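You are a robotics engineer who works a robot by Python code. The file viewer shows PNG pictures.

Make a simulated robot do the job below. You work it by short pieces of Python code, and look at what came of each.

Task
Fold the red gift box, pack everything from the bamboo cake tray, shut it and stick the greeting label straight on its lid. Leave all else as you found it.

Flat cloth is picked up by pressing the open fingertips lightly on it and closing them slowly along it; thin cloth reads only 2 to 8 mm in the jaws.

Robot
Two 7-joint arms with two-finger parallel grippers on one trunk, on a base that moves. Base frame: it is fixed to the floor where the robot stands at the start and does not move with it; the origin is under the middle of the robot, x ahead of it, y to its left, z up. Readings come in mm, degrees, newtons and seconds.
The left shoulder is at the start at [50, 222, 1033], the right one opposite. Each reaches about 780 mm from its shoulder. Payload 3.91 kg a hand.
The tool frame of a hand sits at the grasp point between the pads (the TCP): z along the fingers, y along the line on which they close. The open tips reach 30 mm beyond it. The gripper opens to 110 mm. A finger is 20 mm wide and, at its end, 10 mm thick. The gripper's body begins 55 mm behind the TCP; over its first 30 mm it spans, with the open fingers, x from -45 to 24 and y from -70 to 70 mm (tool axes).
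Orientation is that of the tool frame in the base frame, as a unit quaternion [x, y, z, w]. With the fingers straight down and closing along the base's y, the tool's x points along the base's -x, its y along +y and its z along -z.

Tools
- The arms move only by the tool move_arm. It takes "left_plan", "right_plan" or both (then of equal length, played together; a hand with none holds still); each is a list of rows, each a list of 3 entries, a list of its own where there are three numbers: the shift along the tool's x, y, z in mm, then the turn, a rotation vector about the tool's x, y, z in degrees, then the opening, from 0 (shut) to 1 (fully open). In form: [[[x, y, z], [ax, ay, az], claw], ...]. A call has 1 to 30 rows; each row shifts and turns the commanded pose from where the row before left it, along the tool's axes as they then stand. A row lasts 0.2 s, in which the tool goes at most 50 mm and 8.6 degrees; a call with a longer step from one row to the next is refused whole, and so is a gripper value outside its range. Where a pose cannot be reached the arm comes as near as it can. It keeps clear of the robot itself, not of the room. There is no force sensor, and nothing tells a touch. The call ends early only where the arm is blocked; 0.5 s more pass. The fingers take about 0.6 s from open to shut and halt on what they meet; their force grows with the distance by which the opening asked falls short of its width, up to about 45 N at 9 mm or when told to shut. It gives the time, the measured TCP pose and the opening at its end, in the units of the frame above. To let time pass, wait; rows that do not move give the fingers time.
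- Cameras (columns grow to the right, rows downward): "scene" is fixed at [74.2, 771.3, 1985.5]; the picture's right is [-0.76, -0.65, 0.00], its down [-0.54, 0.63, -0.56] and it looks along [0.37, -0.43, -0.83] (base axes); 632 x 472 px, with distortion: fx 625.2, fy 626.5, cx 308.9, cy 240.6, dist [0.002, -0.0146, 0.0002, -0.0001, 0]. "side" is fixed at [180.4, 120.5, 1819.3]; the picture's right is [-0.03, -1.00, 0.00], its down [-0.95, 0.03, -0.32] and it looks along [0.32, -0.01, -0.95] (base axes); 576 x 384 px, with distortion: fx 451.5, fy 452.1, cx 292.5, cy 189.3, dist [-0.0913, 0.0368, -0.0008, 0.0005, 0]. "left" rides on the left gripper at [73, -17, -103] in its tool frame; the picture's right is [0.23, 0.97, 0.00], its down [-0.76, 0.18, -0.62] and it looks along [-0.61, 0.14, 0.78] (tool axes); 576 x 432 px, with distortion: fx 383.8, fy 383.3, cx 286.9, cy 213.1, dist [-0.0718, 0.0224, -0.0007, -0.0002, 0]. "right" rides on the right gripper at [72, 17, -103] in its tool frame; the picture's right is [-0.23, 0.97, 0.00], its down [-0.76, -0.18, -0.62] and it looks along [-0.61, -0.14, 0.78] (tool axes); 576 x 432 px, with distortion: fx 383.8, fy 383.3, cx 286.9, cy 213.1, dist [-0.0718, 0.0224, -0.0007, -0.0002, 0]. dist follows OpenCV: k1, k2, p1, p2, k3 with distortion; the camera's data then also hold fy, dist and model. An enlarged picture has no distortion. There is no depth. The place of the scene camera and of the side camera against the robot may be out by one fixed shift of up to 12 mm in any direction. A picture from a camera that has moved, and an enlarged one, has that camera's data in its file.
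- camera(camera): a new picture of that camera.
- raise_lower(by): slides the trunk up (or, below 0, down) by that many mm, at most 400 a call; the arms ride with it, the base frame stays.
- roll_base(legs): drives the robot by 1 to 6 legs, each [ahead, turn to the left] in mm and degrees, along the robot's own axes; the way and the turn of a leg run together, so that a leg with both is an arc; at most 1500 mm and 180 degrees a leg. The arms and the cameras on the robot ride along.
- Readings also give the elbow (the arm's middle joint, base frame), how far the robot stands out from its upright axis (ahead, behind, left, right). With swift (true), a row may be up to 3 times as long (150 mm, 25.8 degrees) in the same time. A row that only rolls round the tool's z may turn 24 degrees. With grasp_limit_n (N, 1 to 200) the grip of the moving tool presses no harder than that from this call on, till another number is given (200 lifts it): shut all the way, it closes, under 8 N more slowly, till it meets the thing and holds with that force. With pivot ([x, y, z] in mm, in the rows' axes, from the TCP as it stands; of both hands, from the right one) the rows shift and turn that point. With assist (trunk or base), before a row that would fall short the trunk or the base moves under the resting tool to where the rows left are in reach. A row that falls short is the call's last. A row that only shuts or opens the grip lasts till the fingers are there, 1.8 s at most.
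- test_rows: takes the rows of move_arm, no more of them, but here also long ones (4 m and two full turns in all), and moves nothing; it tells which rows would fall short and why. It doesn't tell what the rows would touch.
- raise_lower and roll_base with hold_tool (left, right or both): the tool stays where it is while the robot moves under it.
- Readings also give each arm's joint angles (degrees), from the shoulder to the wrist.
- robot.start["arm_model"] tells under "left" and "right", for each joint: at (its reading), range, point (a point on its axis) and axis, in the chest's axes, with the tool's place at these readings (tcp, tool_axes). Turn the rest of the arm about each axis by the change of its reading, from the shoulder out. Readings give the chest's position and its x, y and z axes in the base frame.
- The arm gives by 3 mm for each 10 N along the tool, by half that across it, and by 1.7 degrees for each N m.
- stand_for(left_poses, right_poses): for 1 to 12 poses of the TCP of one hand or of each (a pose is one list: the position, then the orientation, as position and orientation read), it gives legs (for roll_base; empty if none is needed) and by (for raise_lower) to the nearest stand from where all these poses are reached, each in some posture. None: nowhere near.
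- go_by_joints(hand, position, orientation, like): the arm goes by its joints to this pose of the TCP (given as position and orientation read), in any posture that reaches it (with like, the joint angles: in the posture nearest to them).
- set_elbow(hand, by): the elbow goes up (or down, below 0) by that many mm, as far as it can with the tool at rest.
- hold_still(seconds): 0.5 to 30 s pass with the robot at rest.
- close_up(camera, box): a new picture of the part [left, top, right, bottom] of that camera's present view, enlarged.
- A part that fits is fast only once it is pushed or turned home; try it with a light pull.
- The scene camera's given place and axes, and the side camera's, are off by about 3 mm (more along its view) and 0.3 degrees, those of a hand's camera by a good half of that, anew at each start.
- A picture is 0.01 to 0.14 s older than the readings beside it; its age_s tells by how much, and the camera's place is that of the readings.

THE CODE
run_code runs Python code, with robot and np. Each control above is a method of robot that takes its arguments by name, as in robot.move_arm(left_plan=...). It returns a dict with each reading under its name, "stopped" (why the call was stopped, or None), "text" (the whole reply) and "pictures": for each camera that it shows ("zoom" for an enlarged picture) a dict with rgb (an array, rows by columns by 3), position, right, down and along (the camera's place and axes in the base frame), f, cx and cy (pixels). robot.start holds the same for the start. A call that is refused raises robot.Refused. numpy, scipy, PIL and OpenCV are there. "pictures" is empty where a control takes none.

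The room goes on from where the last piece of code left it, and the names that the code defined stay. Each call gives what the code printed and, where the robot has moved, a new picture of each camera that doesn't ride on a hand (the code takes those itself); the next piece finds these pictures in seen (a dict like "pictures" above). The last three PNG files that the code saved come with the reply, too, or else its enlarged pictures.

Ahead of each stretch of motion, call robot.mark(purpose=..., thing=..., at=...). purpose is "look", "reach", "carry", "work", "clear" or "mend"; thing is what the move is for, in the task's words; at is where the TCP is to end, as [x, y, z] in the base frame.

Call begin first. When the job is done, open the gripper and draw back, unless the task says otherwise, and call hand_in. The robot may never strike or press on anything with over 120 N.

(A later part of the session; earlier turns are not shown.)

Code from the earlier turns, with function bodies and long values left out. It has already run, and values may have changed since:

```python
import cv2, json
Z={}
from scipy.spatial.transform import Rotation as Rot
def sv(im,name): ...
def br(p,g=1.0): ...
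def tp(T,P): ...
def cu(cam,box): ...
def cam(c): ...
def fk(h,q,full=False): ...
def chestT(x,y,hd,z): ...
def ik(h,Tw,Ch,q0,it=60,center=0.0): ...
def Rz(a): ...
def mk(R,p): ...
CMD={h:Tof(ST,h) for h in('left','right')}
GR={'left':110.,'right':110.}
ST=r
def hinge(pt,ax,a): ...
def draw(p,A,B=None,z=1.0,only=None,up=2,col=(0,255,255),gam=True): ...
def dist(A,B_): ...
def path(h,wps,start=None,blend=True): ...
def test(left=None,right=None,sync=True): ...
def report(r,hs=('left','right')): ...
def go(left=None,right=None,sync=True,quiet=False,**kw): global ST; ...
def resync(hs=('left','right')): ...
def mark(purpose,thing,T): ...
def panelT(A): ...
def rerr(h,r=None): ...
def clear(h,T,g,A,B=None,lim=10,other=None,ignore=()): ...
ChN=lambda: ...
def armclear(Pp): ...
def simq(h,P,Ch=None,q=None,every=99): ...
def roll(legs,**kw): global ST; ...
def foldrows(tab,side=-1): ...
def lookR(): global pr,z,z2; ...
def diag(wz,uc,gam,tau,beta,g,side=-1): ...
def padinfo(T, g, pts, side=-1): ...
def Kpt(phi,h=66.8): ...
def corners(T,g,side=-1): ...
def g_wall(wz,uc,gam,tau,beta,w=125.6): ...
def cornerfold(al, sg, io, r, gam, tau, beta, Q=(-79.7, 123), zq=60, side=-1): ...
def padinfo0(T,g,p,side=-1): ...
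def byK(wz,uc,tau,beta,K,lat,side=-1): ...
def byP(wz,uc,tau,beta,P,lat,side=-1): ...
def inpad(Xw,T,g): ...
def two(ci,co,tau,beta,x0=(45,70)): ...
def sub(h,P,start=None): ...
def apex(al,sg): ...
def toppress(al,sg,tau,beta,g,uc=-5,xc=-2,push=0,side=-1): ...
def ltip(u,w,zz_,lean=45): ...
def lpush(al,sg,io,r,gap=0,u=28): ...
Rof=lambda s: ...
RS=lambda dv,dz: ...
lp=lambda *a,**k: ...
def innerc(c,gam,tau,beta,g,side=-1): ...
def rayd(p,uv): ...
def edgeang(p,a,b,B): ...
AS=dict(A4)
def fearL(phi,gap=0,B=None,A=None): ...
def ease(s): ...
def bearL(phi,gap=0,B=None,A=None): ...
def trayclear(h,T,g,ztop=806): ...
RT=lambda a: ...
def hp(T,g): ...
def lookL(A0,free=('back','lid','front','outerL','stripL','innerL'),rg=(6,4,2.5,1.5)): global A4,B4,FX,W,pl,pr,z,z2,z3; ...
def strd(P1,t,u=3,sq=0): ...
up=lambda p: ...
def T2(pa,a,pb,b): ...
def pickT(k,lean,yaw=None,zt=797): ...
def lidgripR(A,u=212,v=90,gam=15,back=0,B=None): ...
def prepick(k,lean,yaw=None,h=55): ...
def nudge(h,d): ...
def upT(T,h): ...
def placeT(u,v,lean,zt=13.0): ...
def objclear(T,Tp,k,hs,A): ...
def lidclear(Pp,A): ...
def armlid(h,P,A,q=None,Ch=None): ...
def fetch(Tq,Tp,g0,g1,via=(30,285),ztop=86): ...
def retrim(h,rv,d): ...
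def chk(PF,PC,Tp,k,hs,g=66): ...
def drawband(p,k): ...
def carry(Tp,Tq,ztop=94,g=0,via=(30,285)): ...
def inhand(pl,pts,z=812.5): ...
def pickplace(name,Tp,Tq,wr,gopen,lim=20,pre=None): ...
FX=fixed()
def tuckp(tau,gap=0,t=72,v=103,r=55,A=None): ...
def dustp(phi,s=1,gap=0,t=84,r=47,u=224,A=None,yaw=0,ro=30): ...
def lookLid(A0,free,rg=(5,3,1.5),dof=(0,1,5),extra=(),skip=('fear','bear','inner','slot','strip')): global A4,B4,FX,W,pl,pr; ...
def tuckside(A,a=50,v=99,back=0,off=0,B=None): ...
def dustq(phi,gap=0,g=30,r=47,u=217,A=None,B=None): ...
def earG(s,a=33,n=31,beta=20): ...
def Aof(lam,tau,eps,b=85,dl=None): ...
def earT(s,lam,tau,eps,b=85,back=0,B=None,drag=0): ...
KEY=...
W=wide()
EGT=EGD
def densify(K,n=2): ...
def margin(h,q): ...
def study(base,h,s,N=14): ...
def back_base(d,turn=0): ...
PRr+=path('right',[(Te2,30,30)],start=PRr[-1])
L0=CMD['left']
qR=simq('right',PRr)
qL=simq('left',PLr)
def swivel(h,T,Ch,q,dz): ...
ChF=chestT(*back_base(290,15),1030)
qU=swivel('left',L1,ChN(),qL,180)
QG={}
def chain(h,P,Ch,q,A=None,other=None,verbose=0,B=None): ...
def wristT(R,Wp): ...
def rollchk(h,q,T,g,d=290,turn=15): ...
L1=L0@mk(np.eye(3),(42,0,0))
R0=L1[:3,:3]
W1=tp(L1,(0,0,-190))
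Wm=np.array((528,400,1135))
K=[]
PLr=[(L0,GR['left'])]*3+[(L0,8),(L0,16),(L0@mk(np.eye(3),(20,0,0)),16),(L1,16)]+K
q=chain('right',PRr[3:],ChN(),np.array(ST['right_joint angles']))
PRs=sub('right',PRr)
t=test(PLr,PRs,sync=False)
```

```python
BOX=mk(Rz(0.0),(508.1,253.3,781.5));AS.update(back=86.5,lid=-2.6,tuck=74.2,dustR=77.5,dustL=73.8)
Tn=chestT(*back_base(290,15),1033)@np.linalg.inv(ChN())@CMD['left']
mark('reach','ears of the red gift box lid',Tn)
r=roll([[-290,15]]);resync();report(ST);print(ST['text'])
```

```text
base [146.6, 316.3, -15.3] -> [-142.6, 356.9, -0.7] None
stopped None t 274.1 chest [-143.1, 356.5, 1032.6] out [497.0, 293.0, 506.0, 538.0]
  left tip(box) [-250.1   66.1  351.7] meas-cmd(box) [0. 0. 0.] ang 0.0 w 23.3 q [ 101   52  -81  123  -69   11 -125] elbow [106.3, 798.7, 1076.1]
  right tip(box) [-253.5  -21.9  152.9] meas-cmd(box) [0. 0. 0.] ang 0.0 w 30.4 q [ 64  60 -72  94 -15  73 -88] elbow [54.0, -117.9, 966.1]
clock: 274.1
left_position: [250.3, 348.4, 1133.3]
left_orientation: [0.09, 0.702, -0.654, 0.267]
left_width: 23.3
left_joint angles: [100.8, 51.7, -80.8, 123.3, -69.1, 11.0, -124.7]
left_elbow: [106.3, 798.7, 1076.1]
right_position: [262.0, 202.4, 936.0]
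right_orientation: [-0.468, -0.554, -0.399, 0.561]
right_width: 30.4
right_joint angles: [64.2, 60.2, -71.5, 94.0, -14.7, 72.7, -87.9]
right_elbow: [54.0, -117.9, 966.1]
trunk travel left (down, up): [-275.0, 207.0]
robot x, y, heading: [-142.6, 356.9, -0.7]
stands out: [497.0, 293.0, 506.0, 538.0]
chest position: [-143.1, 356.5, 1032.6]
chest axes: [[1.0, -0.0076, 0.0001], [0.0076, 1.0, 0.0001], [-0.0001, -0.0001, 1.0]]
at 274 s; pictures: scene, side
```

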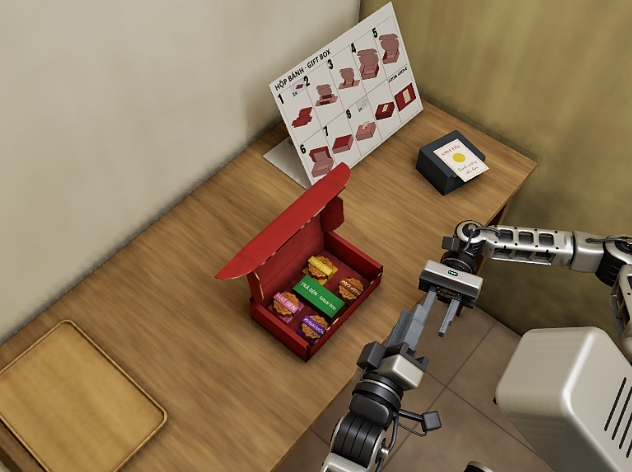

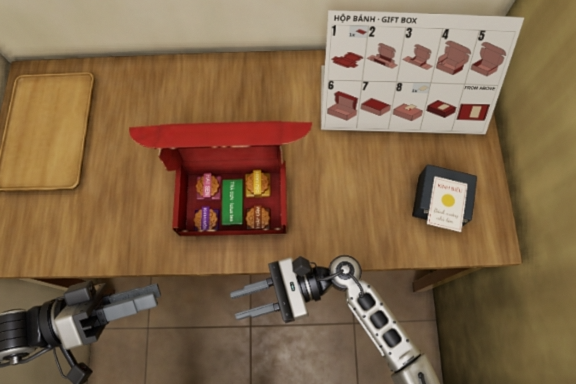

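```python
lookLid(AS,['back','lid','tuck','dustR','dustL','front','tearL','tearR'],rg=(5,3,1.5,1))
Z['free_W']=W;Z['free_FX']=FX
c1=cu('side',[165,205,215,245]);c2=cu('side',[250,205,300,245]);c3=cu('scene',[285,325,335,370]);c4=cu('scene',[355,250,400,295])
def tile(ps,w=2,size=(576,432)):
    ims=[cv2.resize(p if isinstance(p,np.ndarray) else br(p),size,interpolation=cv2.INTER_CUBIC) for p in ps]
    while len(ims)%w: ims.append(np.zeros_like(ims[0]))
    return np.vstack([np.hstack(ims[i:i+w]) for i in range(0,len(ims),w)])
sv(tile([c1,c2,c3,c4]),'c.png')
```

```text
pose [508.4 253.1 781.5] yaw 0.05 pitch 0.0 roll 0.0 {'back': 87.3, 'lid': -3.6, 'tuck': 74.3, 'dustR': 78.3, 'dustL': 72.8, 'front': 83.4, 'tearL': -0.5, 'tearR': 0.1} n 578 med 0.28 {'frontL': 76, 'frontR': 62, 'dustL': 32, 'dustR': 14, 'tuckR': 67, 'tuckL': 72, 'tearL': 67, 'tearR': 64, 'outerL': 51, 'outerR': 2, 'slot1R': 5, 'slot2R': 5, 'slot1L': 11, 'slot2L': 10}
[[-76.5, 123.7, 0.0], [-76.3, -124.3, 0.0], [76.9, 123.9, 0.0], [77.1, -124.1, 0.0]]
at 274 s; pictures: a.png, b.png, c.png
```

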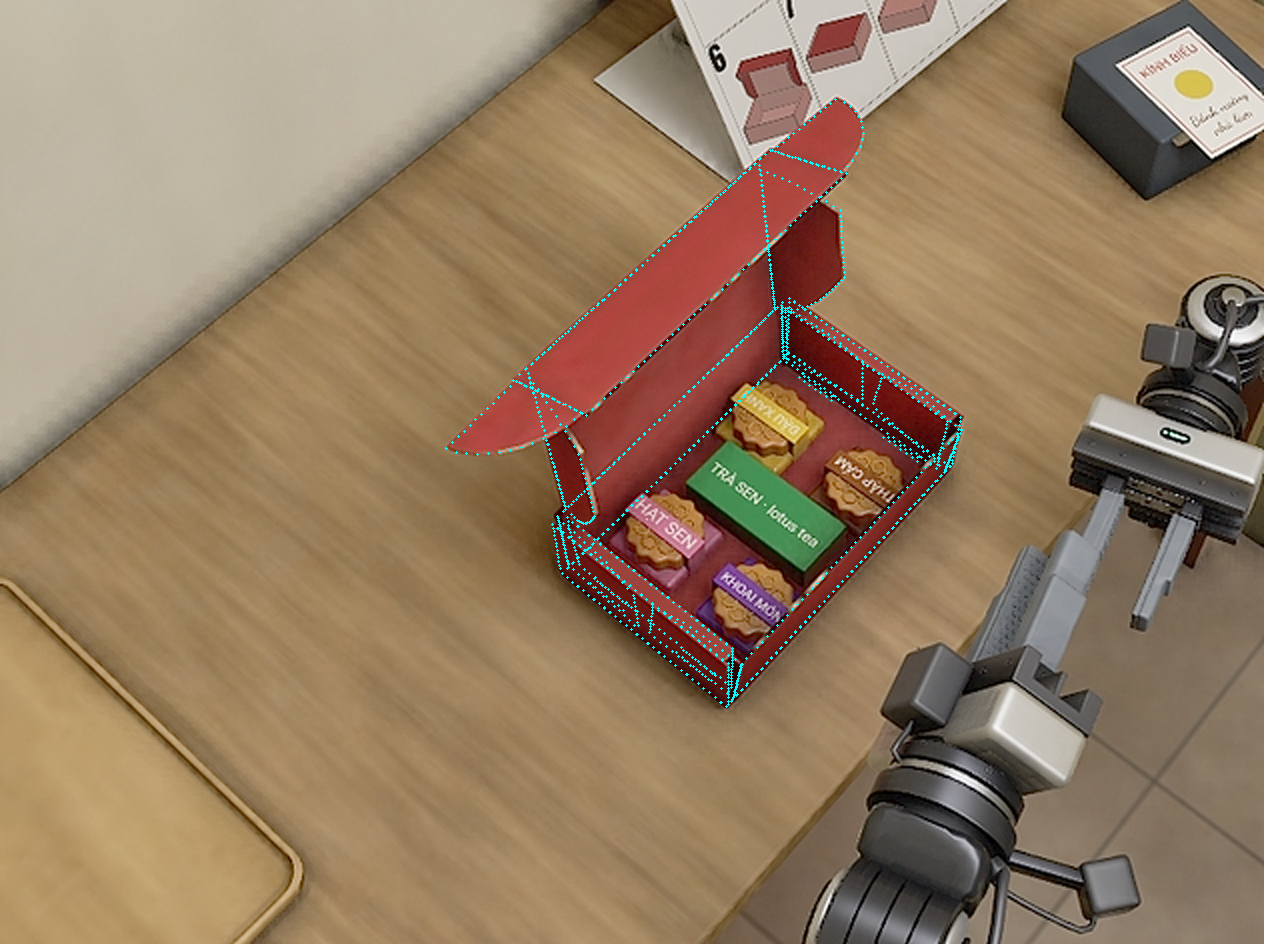

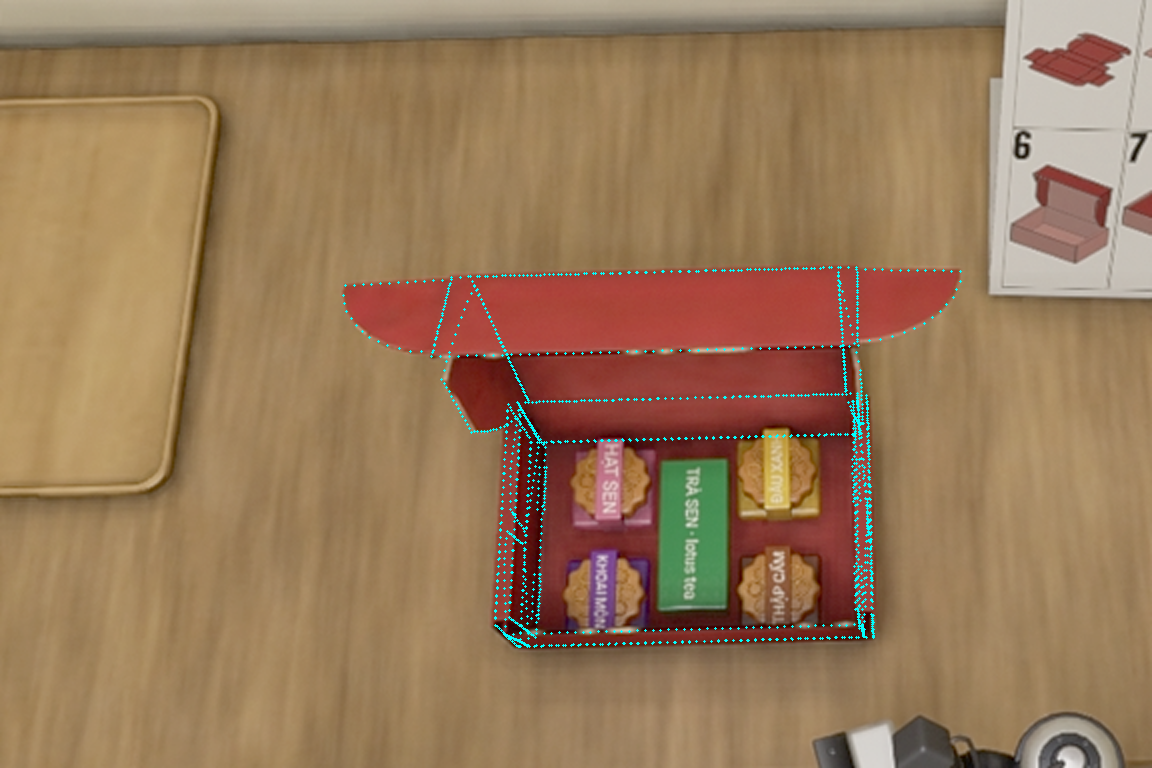

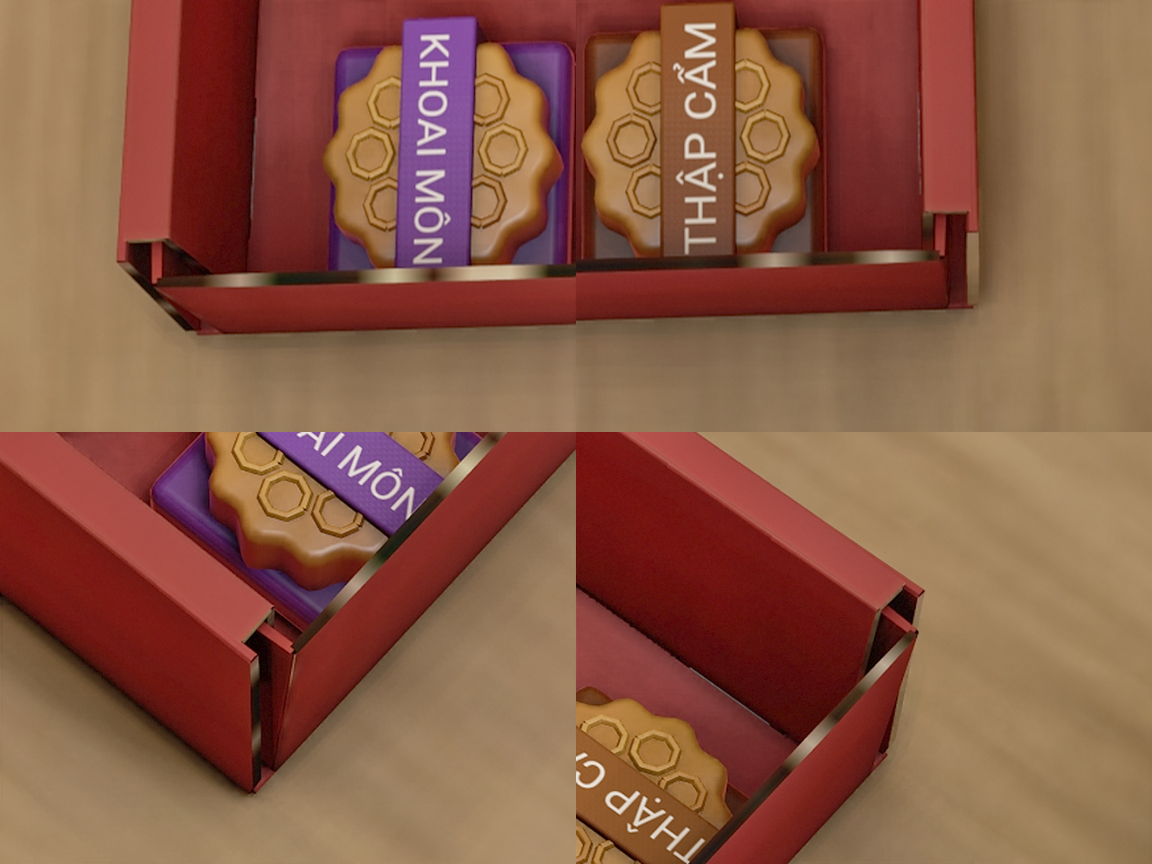

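```python
BOX=mk(Rz(0.05),(508.4,253.1,781.5));AS.update(back=87,lid=-3.1,tuck=74.3,dustR=78,dustL=73,front=83.4)
K0=(83.9,74.3,0)
def preT(s,back=115,dp=8):
    T=earT(s,*K0,b=87,back=back);Wp=tp(T,(0,0,-190))
    return mk(np.eye(3),(0,0,-20))@hinge(Wp,(0,-1,0),dp)@T
Ch=ChN();PRE={};QG={}
for h,s,q0 in(('right',-1,[100,37,-88,93,30,-81,-18]),('left',1,[96,2,-81,70,21,-94,-17])):
    PRE[h]=preT(s);q,ep,er,Pp=ik(h,PRE[h],Ch,q0);QG[h]=q;print(h,q.round(),ep,er);qs=np.array(ST[h+'_joint angles'])
    oh='left' if h=='right' else 'right';oT=CMD['left'] if h=='right' else PRE['right']
    for f in np.linspace(0,1,9):
        T,Pp,_=fk(h,qs*(1-f)+q*f,True);T=Ch@T;print('   ',tp(T,(0,0,30)).round(),tp(Ch,Pp)[[3,5]].round().tolist(),armclear(tp(Ch,Pp)),clear(h,T,26,AS,lim=40,other=(oh,oT,26)))
    P=[(earT(s,*K0,b=87,back=b),20) for b in(60,30,0)]+[(earT(s,*k),2) for k in densify(KEY,3)[1:]]
    chain(h,P,Ch,q,verbose=6,A={**AS,'lid':-90}) 
```

```text
right [101.  38. -89. 103.  24. -87. -12.] 2.873360825564811e-05 7.785174064139336e-07
    [253. 229. 935.] [[52.0, -117.0, 967.0], [307.0, 16.0, 946.0]] {} {}
    [321. 262. 970.] [[68.0, -109.0, 974.0], [314.0, 42.0, 967.0]] {} {}
    [ 384.  278. 1003.] [[83.0, -100.0, 984.0], [317.0, 69.0, 989.0]] {} {}
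    [ 439.  277. 1030.] [[97.0, -91.0, 996.0], [318.0, 94.0, 1011.0]] {} {}
    [ 482.  264. 1049.] [[110.0, -81.0, 1009.0], [316.0, 120.0, 1034.0]] {} {}
    [ 510.  241. 1059.] [[122.0, -70.0, 1025.0], [312.0, 145.0, 1056.0]] {} {'tip+1>tuckL': 33.6, 'tip+1>tuckR': 25.8}
    [ 520.  210. 1063.] [[131.0, -59.0, 1043.0], [304.0, 169.0, 1077.0]] {} {'tip+1>tuckR': 23.0}
    [ 511.  176. 1063.] [[139.0, -48.0, 1061.0], [294.0, 193.0, 1097.0]] {} {'tip+1>tuckR': 34.5}
    [ 483.  140. 1066.] [[144.0, -36.0, 1081.0], [282.0, 215.0, 1116.0]] {} {}
      0 [100  36 -89  91  31 -80 -19] tip [ 522.  121. 1040.] elbow [ 151.  -27. 1078.]
      6 [ 90  35 -78  83  30 -72  11] tip [555. 108. 996.] elbow [ 157.  -25. 1035.]
      12 [ 72  44 -62  99  25 -61  56] tip [522. 132. 972.] elbow [119. -64. 972.]
      18 [ 63  52 -62 114  14 -62  66] tip [468. 132. 945.] elbow [ 83. -91. 952.]
      24 [ 64  56 -63 121  31 -73  63] tip [410. 132. 895.] elbow [  70. -104.  962.]
      30 [ 49  58 -68 123  -1 -62  78] tip [402. 132. 834.] elbow [  38. -109.  923.]
right 36 rows end [ 35  52 -68 111 -45 -56 102] marg 20 j6min 56 step 12 armlid 271 elbow [ 21. -91. 875.] {'tip+1>frontR': (11.3, 35), 'tip-1>frontR': (12.3, 35), 'tip+1>fearR': (12.2, 35), 'tip-1>fearR': (12.7, 35), 'tip+1>outerR': (15.8, 35), 'tip-1>outerR': (15.5, 35), 'rail>table': (10.1, 35), 'tip+1>innerR': (21.0, 35)}
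left [  97.    2.  -83.   79.   17. -101.  -11.] 6.002933883318693e-05 8.555939016371484e-06
    [ 258.  318. 1133.] [[108.0, 797.0, 1073.0], [203.0, 531.0, 1133.0]] {} {'tip+1>otherhand': 38.7}
    [ 282.  301. 1187.] [[131.0, 774.0, 1076.0], [223.0, 507.0, 1135.0]] {} {'tip+1>otherhand': 25.5}
    [ 321.  298. 1229.] [[151.0, 748.0, 1077.0], [241.0, 480.0, 1135.0]] {} {}
    [ 370.  305. 1252.] [[168.0, 721.0, 1078.0], [256.0, 452.0, 1135.0]] {} {}
    [ 421.  318. 1251.] [[182.0, 691.0, 1077.0], [268.0, 421.0, 1133.0]] {} {}
    [ 466.  332. 1226.] [[193.0, 661.0, 1077.0], [276.0, 390.0, 1130.0]] {} {}
    [ 495.  347. 1181.] [[200.0, 629.0, 1075.0], [282.0, 357.0, 1126.0]] {} {'wrist>otherhand': 25.5}
    [ 501.  358. 1124.] [[205.0, 597.0, 1073.0], [284.0, 324.0, 1121.0]] {} {'flange>otherhand': 27.5, 'wrist>otherhand': -4.2}
    [ 483.  366. 1066.] [[205.0, 565.0, 1070.0], [282.0, 291.0, 1116.0]] {} {'motor>otherhand': 28.5, 'flange>otherhand': 11.2, 'wrist>otherhand': -14.3}
      0 [ 95   2 -81  69  22 -93 -18] tip [ 522.  385. 1040.] elbow [ 206.  565. 1064.]
      6 [ 87   3 -71  64  17 -85  15] tip [555. 398. 996.] elbow [ 208.  571. 1021.]
      12 [ 70  10 -59  86   5 -78  58] tip [522. 374. 972.] elbow [191. 610. 940.]
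      18 [ 62  14 -63 101  -4 -84  64] tip [468. 374. 945.] elbow [174. 631. 905.]
      24 [ 59  13 -60 108   9 -98  62] tip [410. 374. 895.] elbow [167. 627. 891.]
      30 [ 50  18 -71 109 -12 -87  73] tip [402. 374. 834.] elbow [136. 649. 852.]
left 36 rows end [ 45  19 -81  98 -43 -77  91] marg 16 j6min 77 step 10 armlid 271 elbow [117. 652. 831.] {'tip+1>frontL': (12.3, 35), 'tip-1>frontL': (11.3, 35), 'tip+1>fearL': (12.7, 35), 'tip-1>fearL': (12.2, 35), 'tip+1>outerL': (15.5, 35), 'tip-1>outerL': (15.8, 35), 'rail>table': (10.3, 35), 'tip-1>innerL': (21.1, 35)}
at 274 s; pictures: none, as the robot has not moved
```

```python
def earoff(s,k,du=0,dv=0,dn=0,b=87,B=None):
    B=BOX if B is None else B
    return B@panelT(Aof(*k,b))['tear',s]@mk(np.eye(3),(du,s*dv,dn))@EGT[s]
def preT(s,du=95,dv=22,dp=6):
    T=earoff(s,K0,du,dv);Wp=tp(T,(0,0,-190))
    return mk(np.eye(3),(0,0,-15))@hinge(Wp,(0,-1,0),dp)@T
for h,s,q0 in(('right',-1,[100,37,-88,93,30,-81,-18]),('left',1,[96,2,-81,70,21,-94,-17])):
    PRE[h]=preT(s);q,ep,er,Pp=ik(h,PRE[h],Ch,q0);QG[h]=q;print(h,q.round(),ep,er);qs=np.array(ST[h+'_joint angles'])
    oh='left' if h=='right' else 'right';oT=CMD['left'] if h=='right' else PRE['right']
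    for f in np.linspace(0,1,9):
        T,Pp,_=fk(h,qs*(1-f)+q*f,True);T=Ch@T;print('   ',tp(T,(0,0,30)).round(),tp(Ch,Pp)[[3,5]].round().tolist(),armclear(tp(Ch,Pp)),clear(h,T,26,AS,lim=40,other=(oh,oT,26)))
```

```text
right [101.  46. -88. 102.  26. -79. -17.] 2.480674202301234e-05 6.127383407906582e-06
    [253. 229. 935.] [[52.0, -117.0, 967.0], [307.0, 16.0, 946.0]] {} {}
    [320. 254. 969.] [[63.0, -112.0, 976.0], [312.0, 34.0, 967.0]] {} {}
    [ 383.  261. 1002.] [[75.0, -107.0, 986.0], [316.0, 52.0, 989.0]] {} {}
    [ 439.  252. 1030.] [[85.0, -101.0, 997.0], [317.0, 70.0, 1011.0]] {} {}
    [ 483.  230. 1048.] [[94.0, -95.0, 1010.0], [316.0, 88.0, 1033.0]] {} {}
    [ 513.  198. 1059.] [[102.0, -89.0, 1025.0], [313.0, 105.0, 1054.0]] {} {'tip+1>tuckR': 23.3}
    [ 525.  159. 1062.] [[109.0, -83.0, 1040.0], [309.0, 122.0, 1076.0]] {} {'tip+1>tuckR': 18.4, 'tip+1>tearR': 24.6}
    [ 519.  119. 1061.] [[114.0, -77.0, 1056.0], [303.0, 138.0, 1096.0]] {} {'tip+1>tuckR': 27.7, 'tip+1>tearR': 31.0}
    [ 494.   79. 1060.] [[118.0, -70.0, 1074.0], [295.0, 154.0, 1116.0]] {} {}
left [ 96.  13. -81.  86.  19. -98. -14.] 0.00011267083555442874 7.521861085258731e-06
    [ 258.  318. 1133.] [[108.0, 797.0, 1073.0], [203.0, 531.0, 1133.0]] {} {}
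    [ 280.  307. 1185.] [[126.0, 779.0, 1074.0], [220.0, 513.0, 1134.0]] {} {}
    [ 318.  311. 1227.] [[143.0, 759.0, 1074.0], [236.0, 493.0, 1134.0]] {} {}
    [ 367.  326. 1249.] [[158.0, 739.0, 1074.0], [250.0, 472.0, 1133.0]] {} {}
    [ 419.  347. 1247.] [[171.0, 717.0, 1073.0], [263.0, 450.0, 1131.0]] {} {}
    [ 465.  371. 1222.] [[182.0, 694.0, 1071.0], [274.0, 426.0, 1128.0]] {} {}
    [ 496.  394. 1177.] [[191.0, 670.0, 1069.0], [283.0, 402.0, 1125.0]] {} {}
    [ 507.  413. 1119.] [[198.0, 646.0, 1067.0], [290.0, 377.0, 1121.0]] {} {}
    [ 493.  427. 1060.] [[203.0, 621.0, 1064.0], [294.0, 352.0, 1116.0]] {} {}
at 274 s; pictures: none, as the robot has not moved
```

```python
def gbj(h,T,q):
    global ST
    r=robot.go_by_joints(hand=h,position=[float(x) for x in T[:3,3]],orientation=[float(x) for x in Rot.from_matrix(T[:3,:3]).as_quat()],like=[float(x) for x in q]);ST=r;CMD[h]=T
    return r
for h,s in(('right',-1),('left',1)):
    PRE[h]=preT(s,du=108,dv=18);QG[h]=ik(h,PRE[h],Ch,QG[h])[0];print(QG[h].round())
mark('reach','right ear of the red gift box lid',PRE['right']);gbj('right',PRE['right'],QG['right']);report(ST,('right',))
```

```text
[101.  47. -88. 105.  27. -81. -17.]
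[  96.   13.  -81.   89.   19. -101.  -14.]
stopped None t 278.2 chest [-143.9, 356.4, 1030.9] out [636.0, 293.0, 506.0, 491.0]
  right tip(box) [ -27.6 -169.6  282.9] meas-cmd(box) [-0.6  0.6 -0. ] ang 0.3 w 30.4 q [107  47 -95 105  29 -79 -13] elbow [111.4, -75.2, 1094.8]
at 278 s; pictures: scene, side
```

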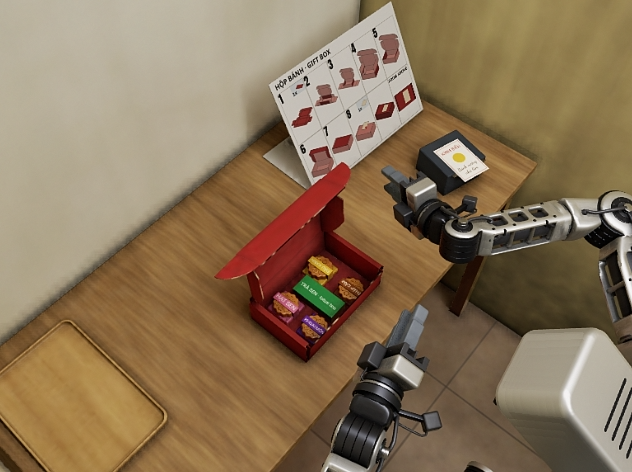

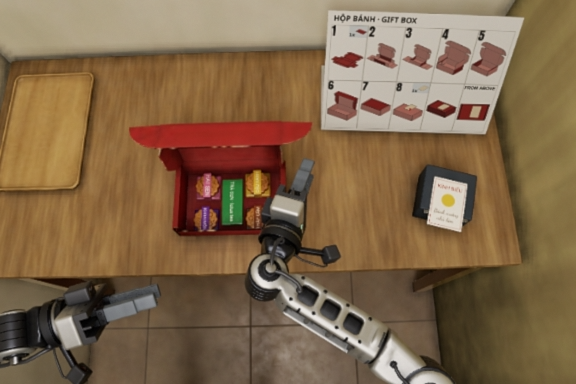

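```python
mark('reach','left ear of the red gift box lid',PRE['left']);gbj('left',PRE['left'],QG['left']);report(ST)
pl=cam('left');pr=cam('right');Z['pre_l']=pl;Z['pre_r']=pr
sv(draw(pl,AS,BOX),'a.png');sv(draw(pr,AS,BOX),'b.png')
```

```text
stopped None t 282.0 chest [-143.9, 356.4, 1031.2] out [637.0, 293.0, 324.0, 491.0]
  left tip(box) [-25.6 171.2 283.3] meas-cmd(box) [1.4 0.9 0.3] ang 0.3 w 23.3 q [107  13 -95  88  31 -96  -4] elbow [191.5, 619.8, 1117.0]
  right tip(box) [ -27.5 -169.7  282.8] meas-cmd(box) [-0.5  0.5 -0.1] ang 0.3 w 30.4 q [107  47 -95 105  29 -79 -13] elbow [111.4, -75.2, 1094.8]
at 282 s; pictures: scene, side, a.png, b.png
```

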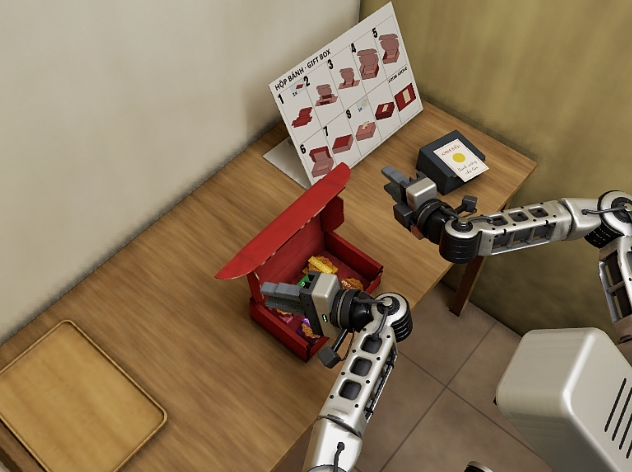

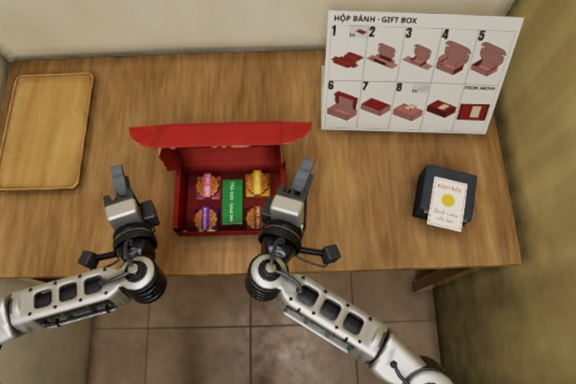

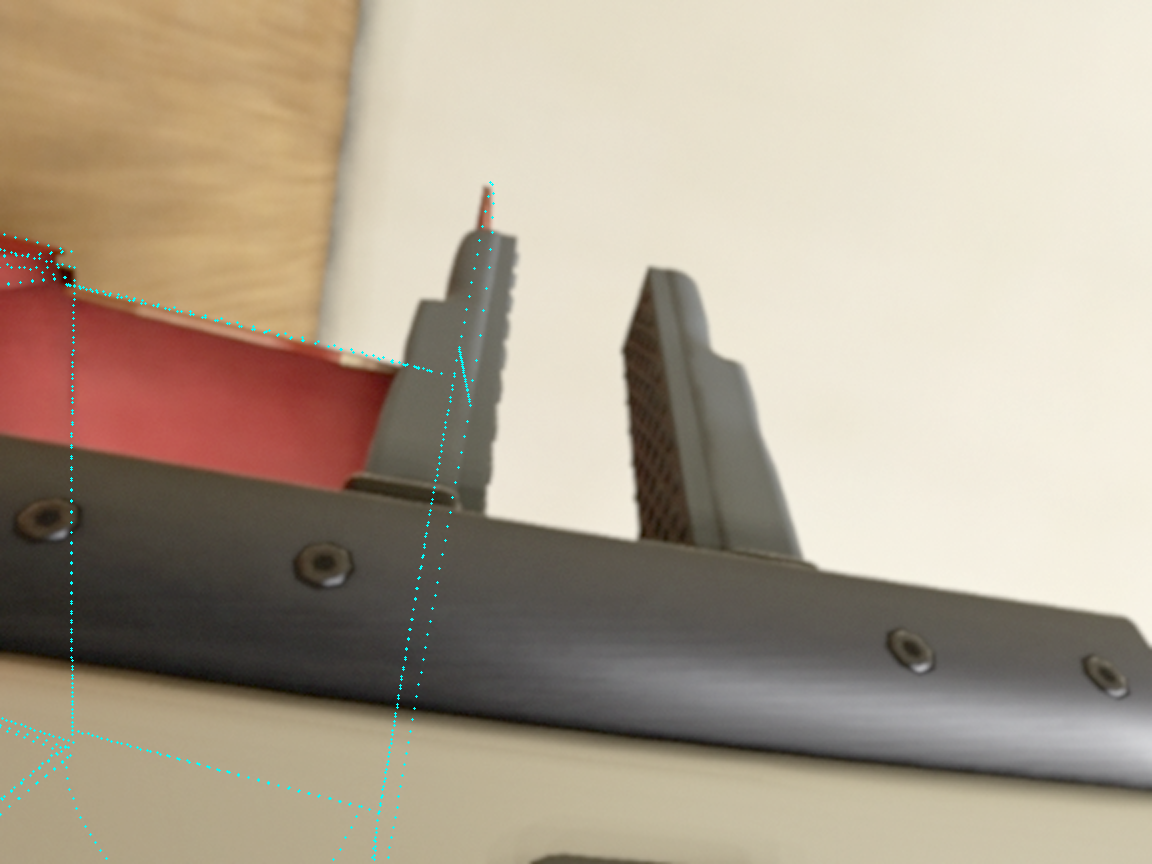

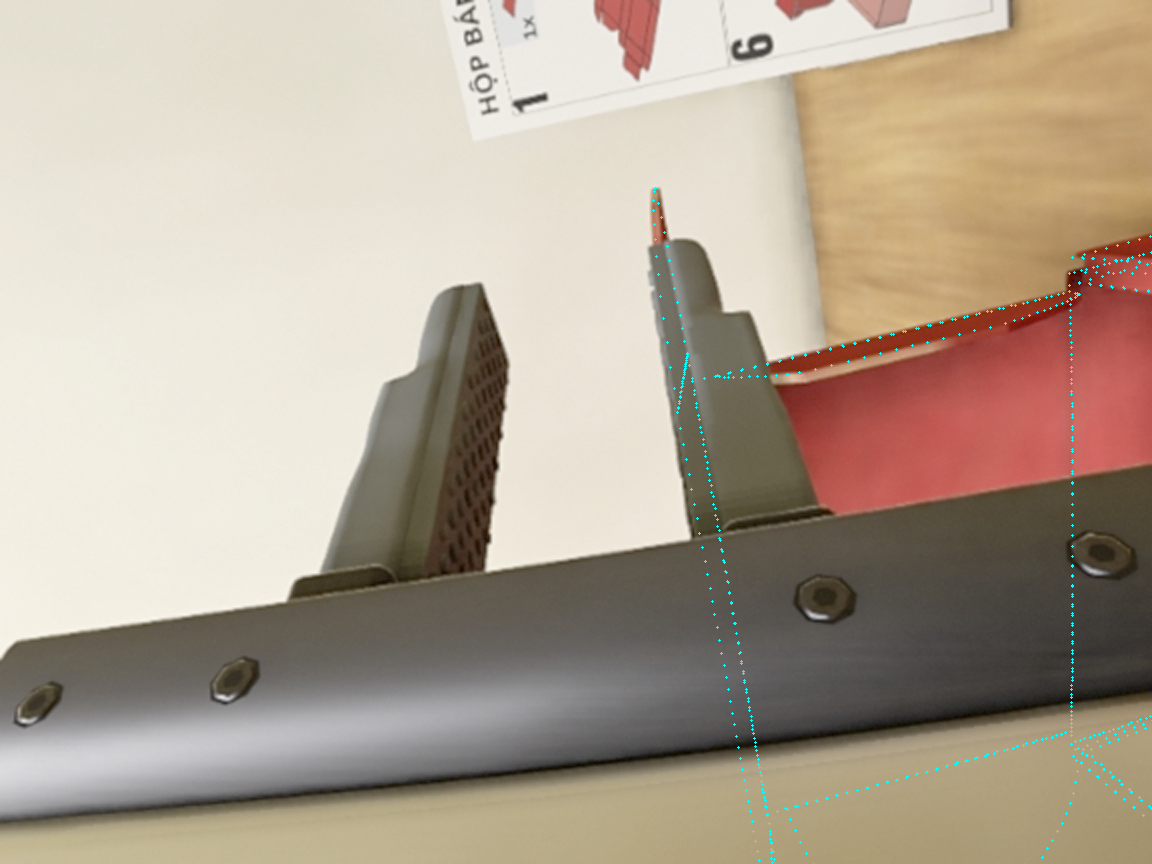

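```python
KEY=[K0,(88,76,30),(93,78,60),(100,77,90),(110,75,90),(121,72,90),(129,68,90),(136,50,90),(143,32,90),(151,15,90),(163,6,90),(174,3,90),(178,4,90),(179,21,90)]
PA={}
for h,s in(('left',1),('right',-1)):
    PA[h]=path(h,[(earoff(s,K0,48,7),20,30,15),(earoff(s,K0),20,18)])
    chain(h,PA[h],ChN(),np.array(ST[h+'_joint angles']))
    P=PA[h]+[(earT(s,*k,b=87),2) for k in densify(KEY,3)[1:]]
    chain(h,P,ChN(),np.array(ST[h+'_joint angles']),verbose=8,A={**AS,'lid':-90})
FP={h:[PA[h][-1]]+[(earT(s,*k,b=87),20) for k in densify(KEY,2)[1:]] for h,s in(('left',1),('right',-1))}
print(test(FP['left'],FP['right']))
```

```text
left 5 rows end [101  -1 -96  54  33 -77 -14] marg 22 j6min 77 step 8 armlid 126 elbow [ 200.  553. 1084.] {'tip+1>tearL': (9.2, 3), 'tip-1>tearL': (9.2, 3), 'tip+1>tuckL': (15.2, 4), 'fin+1>tuckL': (11.6, 4), 'tip-1>tuckL': (15.2, 4), 'fin-1>tuckL': (11.6, 4), 'fin+1>tearL': (9.2, 4), 'fin-1>tearL': (9.2, 4), 'tip-1>dustL': (16.4, 4), 'fin-1>dustL': (14.7, 4)}
      0 [106  10 -95  80  33 -91  -7] tip [ 505.  418. 1051.] elbow [ 194.  607. 1109.]
      8 [ 95   4 -86  64  30 -81  23] tip [553. 398. 996.] elbow [ 205.  579. 1059.]
      16 [ 78  16 -77  92   7 -77  76] tip [505. 374. 964.] elbow [194. 642. 976.]
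      24 [ 72  19 -82 104  -5 -84  83] tip [454. 374. 928.] elbow [182. 657. 944.]
      32 [ 72  18 -74 108  19 -94  76] tip [408. 374. 895.] elbow [184. 652. 947.]
      40 [ 63  20 -88 108  -9 -88  89] tip [401. 374. 825.] elbow [163. 661. 900.]
left 44 rows end [ 59  19 -97  99 -33 -86 101] marg 20 j6min 76 step 10 armlid 271 elbow [154. 652. 879.] {'tip+1>frontL': (14.5, 43), 'tip-1>frontL': (13.7, 43), 'tip+1>fearL': (14.9, 43), 'tip-1>fearL': (14.5, 43), 'tip+1>outerL': (17.9, 43), 'tip-1>outerL': (18.1, 43), 'rail>table': (12.0, 43)}
right 5 rows end [102  32 -97  77  33 -68 -19] marg 38 j6min 68 step 7 armlid 126 elbow [ 161.   -9. 1083.] {'tip+1>tearR': (9.2, 3), 'tip-1>tearR': (9.2, 3), 'tip+1>tuckR': (15.2, 4), 'fin+1>tuckR': (11.6, 4), 'tip-1>tuckR': (15.2, 4), 'fin-1>tuckR': (11.6, 4), 'fin+1>tearR': (9.2, 4), 'fin-1>tearR': (9.2, 4), 'tip+1>dustR': (19.6, 4), 'fin+1>dustR': (16.9, 4)}
      0 [106  43 -96  98  31 -77 -15] tip [ 505.   88. 1051.] elbow [ 125.  -57. 1094.]
      8 [ 95  36 -85  83  34 -70  15] tip [553. 108. 996.] elbow [ 154.  -29. 1053.]
      16 [ 73  50 -70 105  16 -57  68] tip [505. 132. 964.] elbow [103. -82. 978.]
      24 [ 63  56 -71 117   0 -60  79] tip [454. 132. 928.] elbow [  69. -103.  954.]
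      32 [ 71  58 -71 122  32 -71  67] tip [408. 132. 895.] elbow [  69. -110.  980.]
      40 [ 53  59 -77 122  -9 -61  87] tip [401. 132. 825.] elbow [  41. -112.  932.]
right 44 rows end [ 42  54 -77 112 -44 -60 106] marg 20 j6min 56 step 12 armlid 271 elbow [ 34. -97. 893.] {'tip+1>frontR': (13.7, 43), 'tip-1>frontR': (14.5, 43), 'tip+1>fearR': (14.5, 43), 'tip-1>fearR': (14.9, 43), 'tip+1>outerR': (18.1, 43), 'tip-1>outerR': (17.9, 43), 'rail>table': (11.9, 43)}
27 rows: every row is in reach
at 282 s; pictures: scene, side
```

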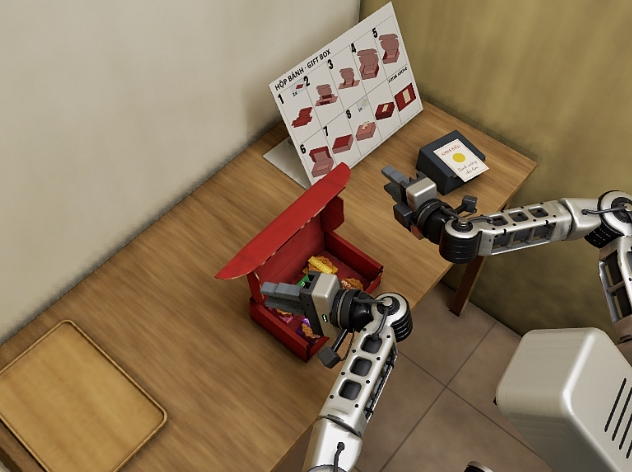

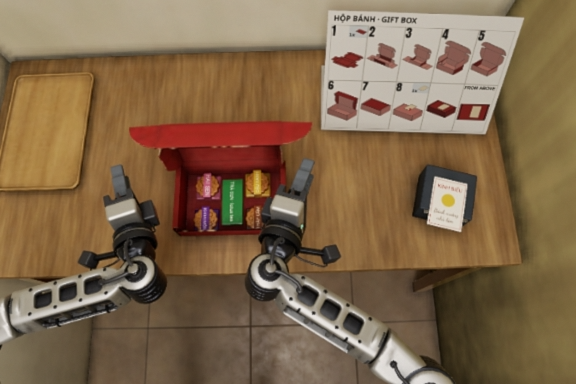

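```python
mark('reach','ears of the red gift box lid',PA['left'][-1][0])
go(PA['left'],PA['right']);print(rerr('left'),rerr('right'))
lookLid(AS,['lid','tuck','tearL','tearR'],rg=(4,2,1.2))
sv(np.hstack([draw(pl,AS,BOX),draw(pr,AS,BOX)])[:620,:],'c.png')
```

```text
stopped None t 283.6 chest [-144.2, 355.3, 1034.6] out [730.0, 293.0, 293.0, 429.0]
  left tip(box) [ 66.8 152.4 238.6] meas-cmd(box) [0.6 0.  1.3] ang 0.3 w 20.7 q [100   0 -95  54  32 -78 -14] elbow [201.9, 553.5, 1082.4]
  right tip(box) [  64.9 -153.   238. ] meas-cmd(box) [-1.4 -0.8  0.7] ang 0.2 w 20.2 q [101  32 -96  77  32 -68 -19] elbow [162.4, -11.6, 1082.9]
[-0.1  0.1  0.3] [ 0.1 -0.   0.1]
pose [508.5 253.  781.5] yaw 0.09 pitch 0.0 roll 0.0 {'lid': -3.1, 'tuck': 74.0, 'tearL': -0.7, 'tearR': -0.1} n 379 med 0.27 {'frontL': 41, 'frontR': 10, 'dustL': 23, 'dustR': 2, 'tuckR': 59, 'tuckL': 56, 'tearL': 52, 'tearR': 38, 'outerL': 43, 'outerR': 2, 'slot1R': 3, 'slot1L': 5, 'slot2L': 2}
[[-76.7, 123.9, 0.0], [-76.5, -124.1, 0.0], [76.7, 124.0, 0.0], [76.9, -124.0, 0.0]]
at 284 s; pictures: scene, side, a.png, b.png
```

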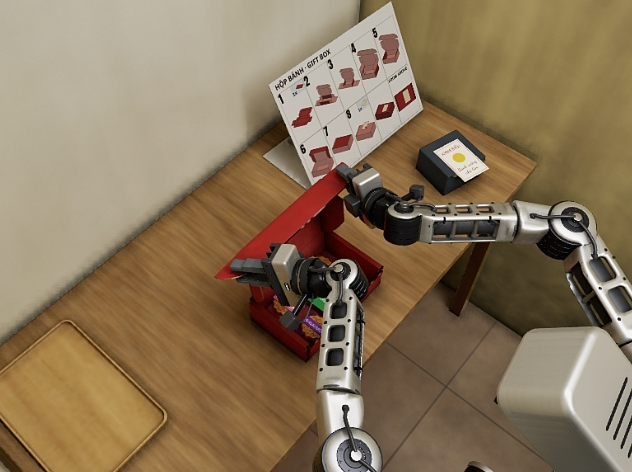

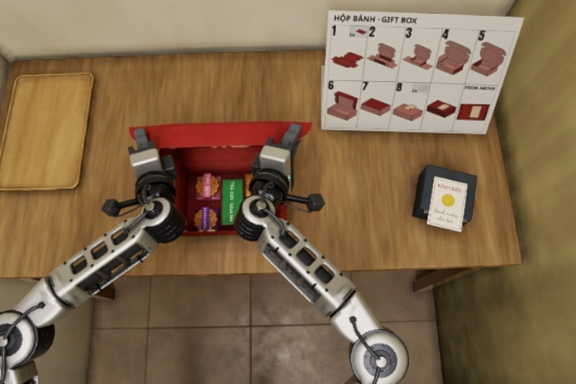

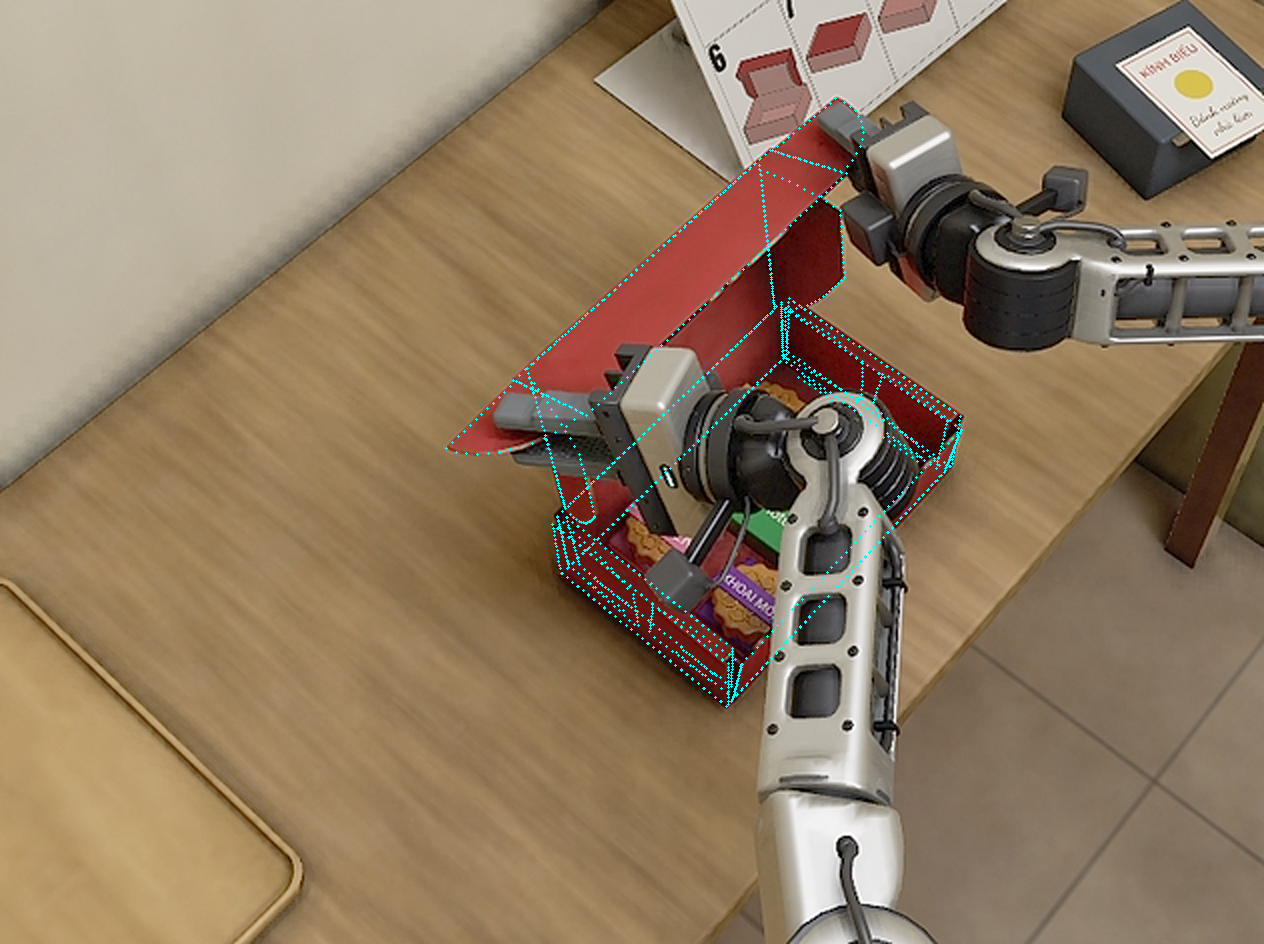

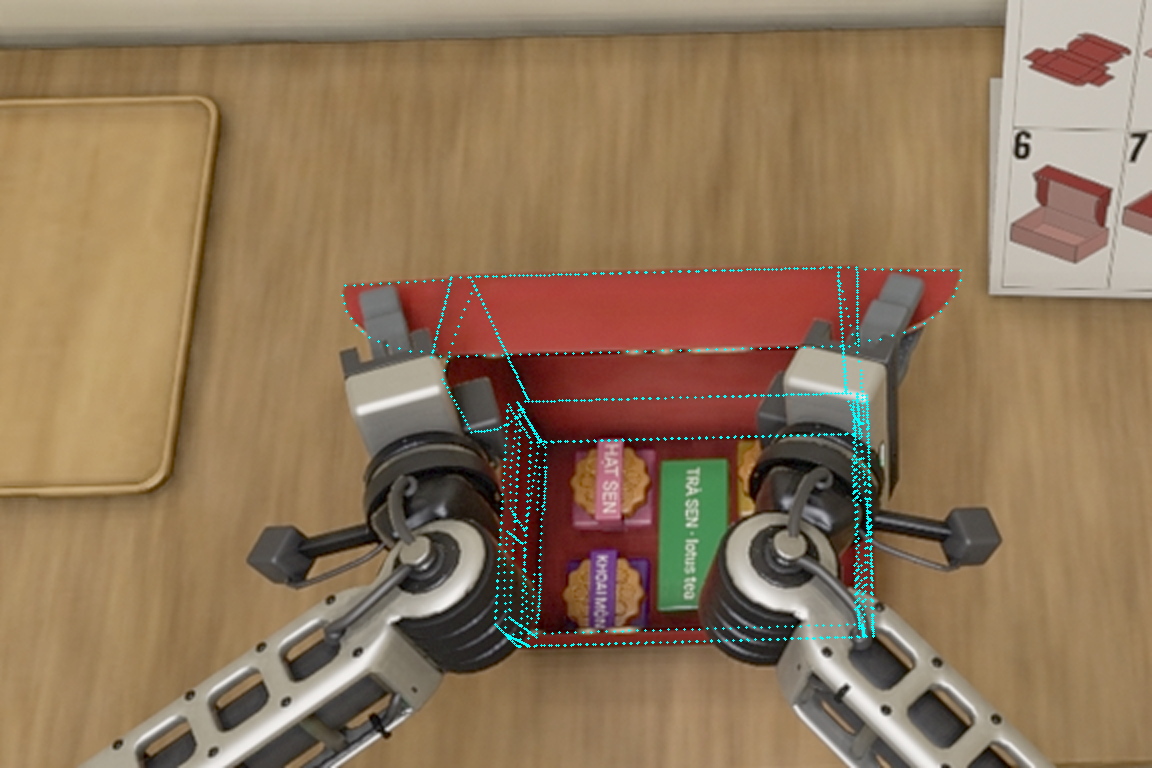

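```python
zl=cu('left',[170,40,410,220]);zr=cu('right',[170,40,410,220])
sv(draw(zl,AS,BOX,only=('tear','tuck')),'a.png');sv(draw(zr,AS,BOX,only=('tear','tuck')),'b.png')
```

```text
at 284 s; pictures: a.png, b.png
```

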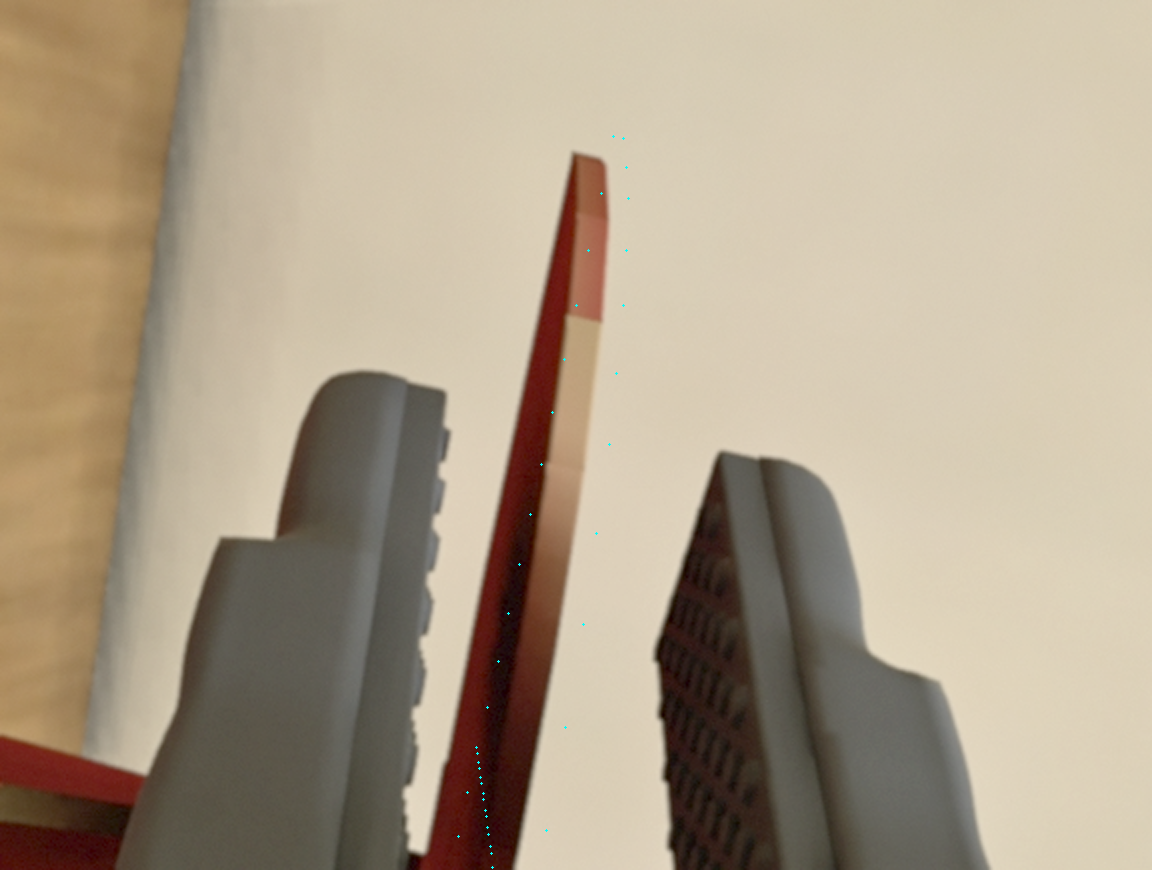

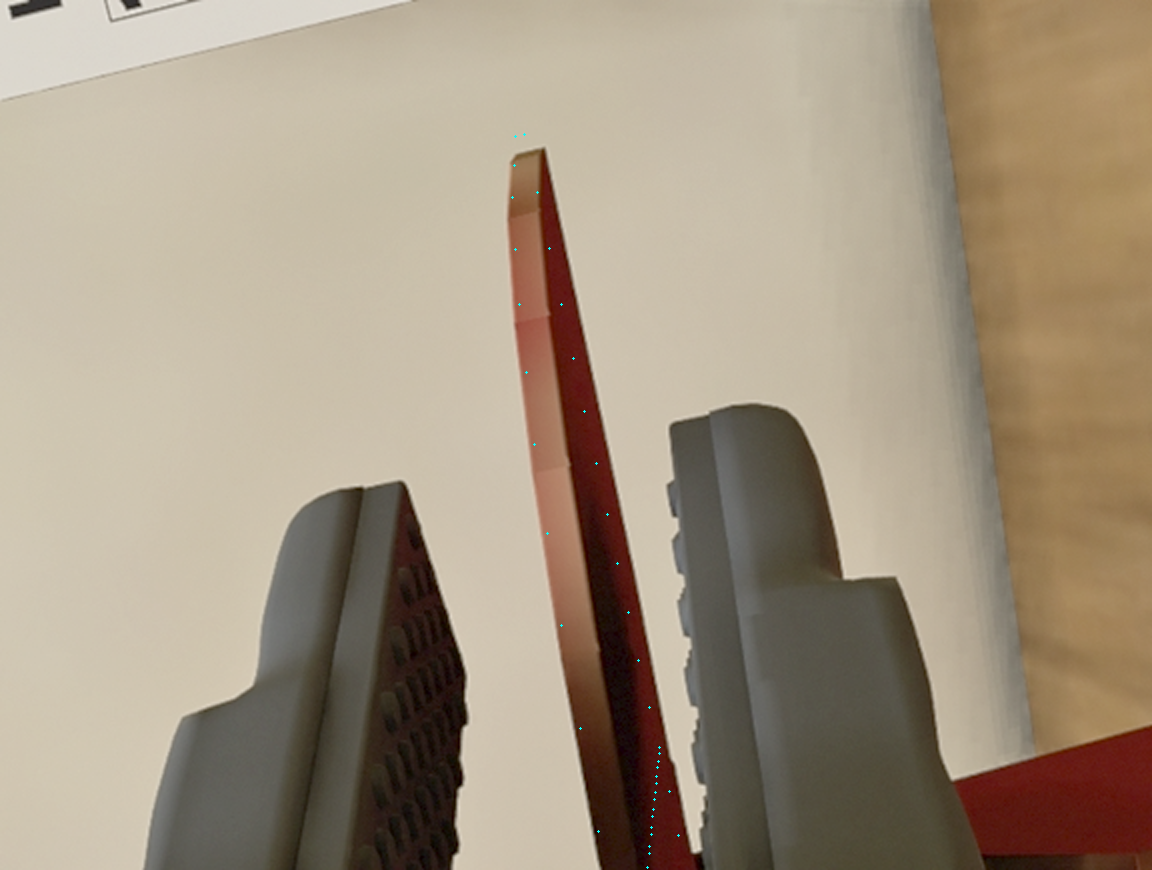

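```python
nrm=(BOX@panelT(Aof(*K0,87))['tuck',1])[:3,2];print(nrm)
OFF={'left':nrm*1.8,'right':nrm*1.7}
SG={'left':1,'right':-1}
def eT(h,k,b=87,drag=0,B=None): return mk(np.eye(3),OFF[h])@earT(SG[h],*k,b=b,drag=drag,B=B)
mark('reach','ears of the red gift box lid',eT('left',K0))
go([(eT('left',K0),12),(eT('left',K0),0)],[(eT('right',K0),12),(eT('right',K0),0)]);print(rerr('left'),rerr('right'))
lookLid(AS,['lid','tuck','tearL','tearR'],rg=(4,2,1.2))
zl=cu('left',[170,40,410,220]);zr=cu('right',[170,40,410,220]);Z['pinch_l']=zl;Z['pinch_r']=zr
sv(tile([draw(zl,AS,BOX,only=('tear','tuck')),draw(zr,AS,BOX,only=('tear','tuck'))],size=(760,570)),'b.png')
```

```text
[-0.4 -0.  -0.9]
stopped None t 284.3 chest [-144.3, 355.5, 1034.7] out [726.0, 293.0, 293.0, 430.0]
  left tip(box) [ 65.9 152.8 236.9] meas-cmd(box) [0.3 0.4 1.3] ang 0.3 w 2.1 q [100   0 -95  55  32 -78 -14] elbow [200.2, 554.1, 1082.7]
  right tip(box) [  65.3 -151.   237.3] meas-cmd(box) [-0.4  1.3  1.5] ang 0.1 w 1.9 q [101  32 -96  77  32 -68 -19] elbow [161.1, -11.0, 1082.3]
[-0.  -0.   0.2] [ 0.  -0.1  0.1]
pose [508.7 252.9 781.5] yaw -0.01 pitch 0.0 roll 0.0 {'lid': -3.1, 'tuck': 73.3, 'tearL': -0.9, 'tearR': -0.1} n 386 med 0.28 {'frontL': 42, 'frontR': 10, 'dustL': 21, 'dustR': 1, 'tuckR': 58, 'tuckL': 58, 'tearL': 54, 'tearR': 49, 'outerL': 43, 'outerR': 2, 'slot1R': 3, 'slot1L': 5, 'slot2L': 2}
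[[-76.2, 123.9, 0.0], [-76.5, -124.1, 0.0], [77.2, 123.8, 0.0], [76.9, -124.2, 0.0]]
at 284 s; pictures: scene, side, a.png, b.png
```

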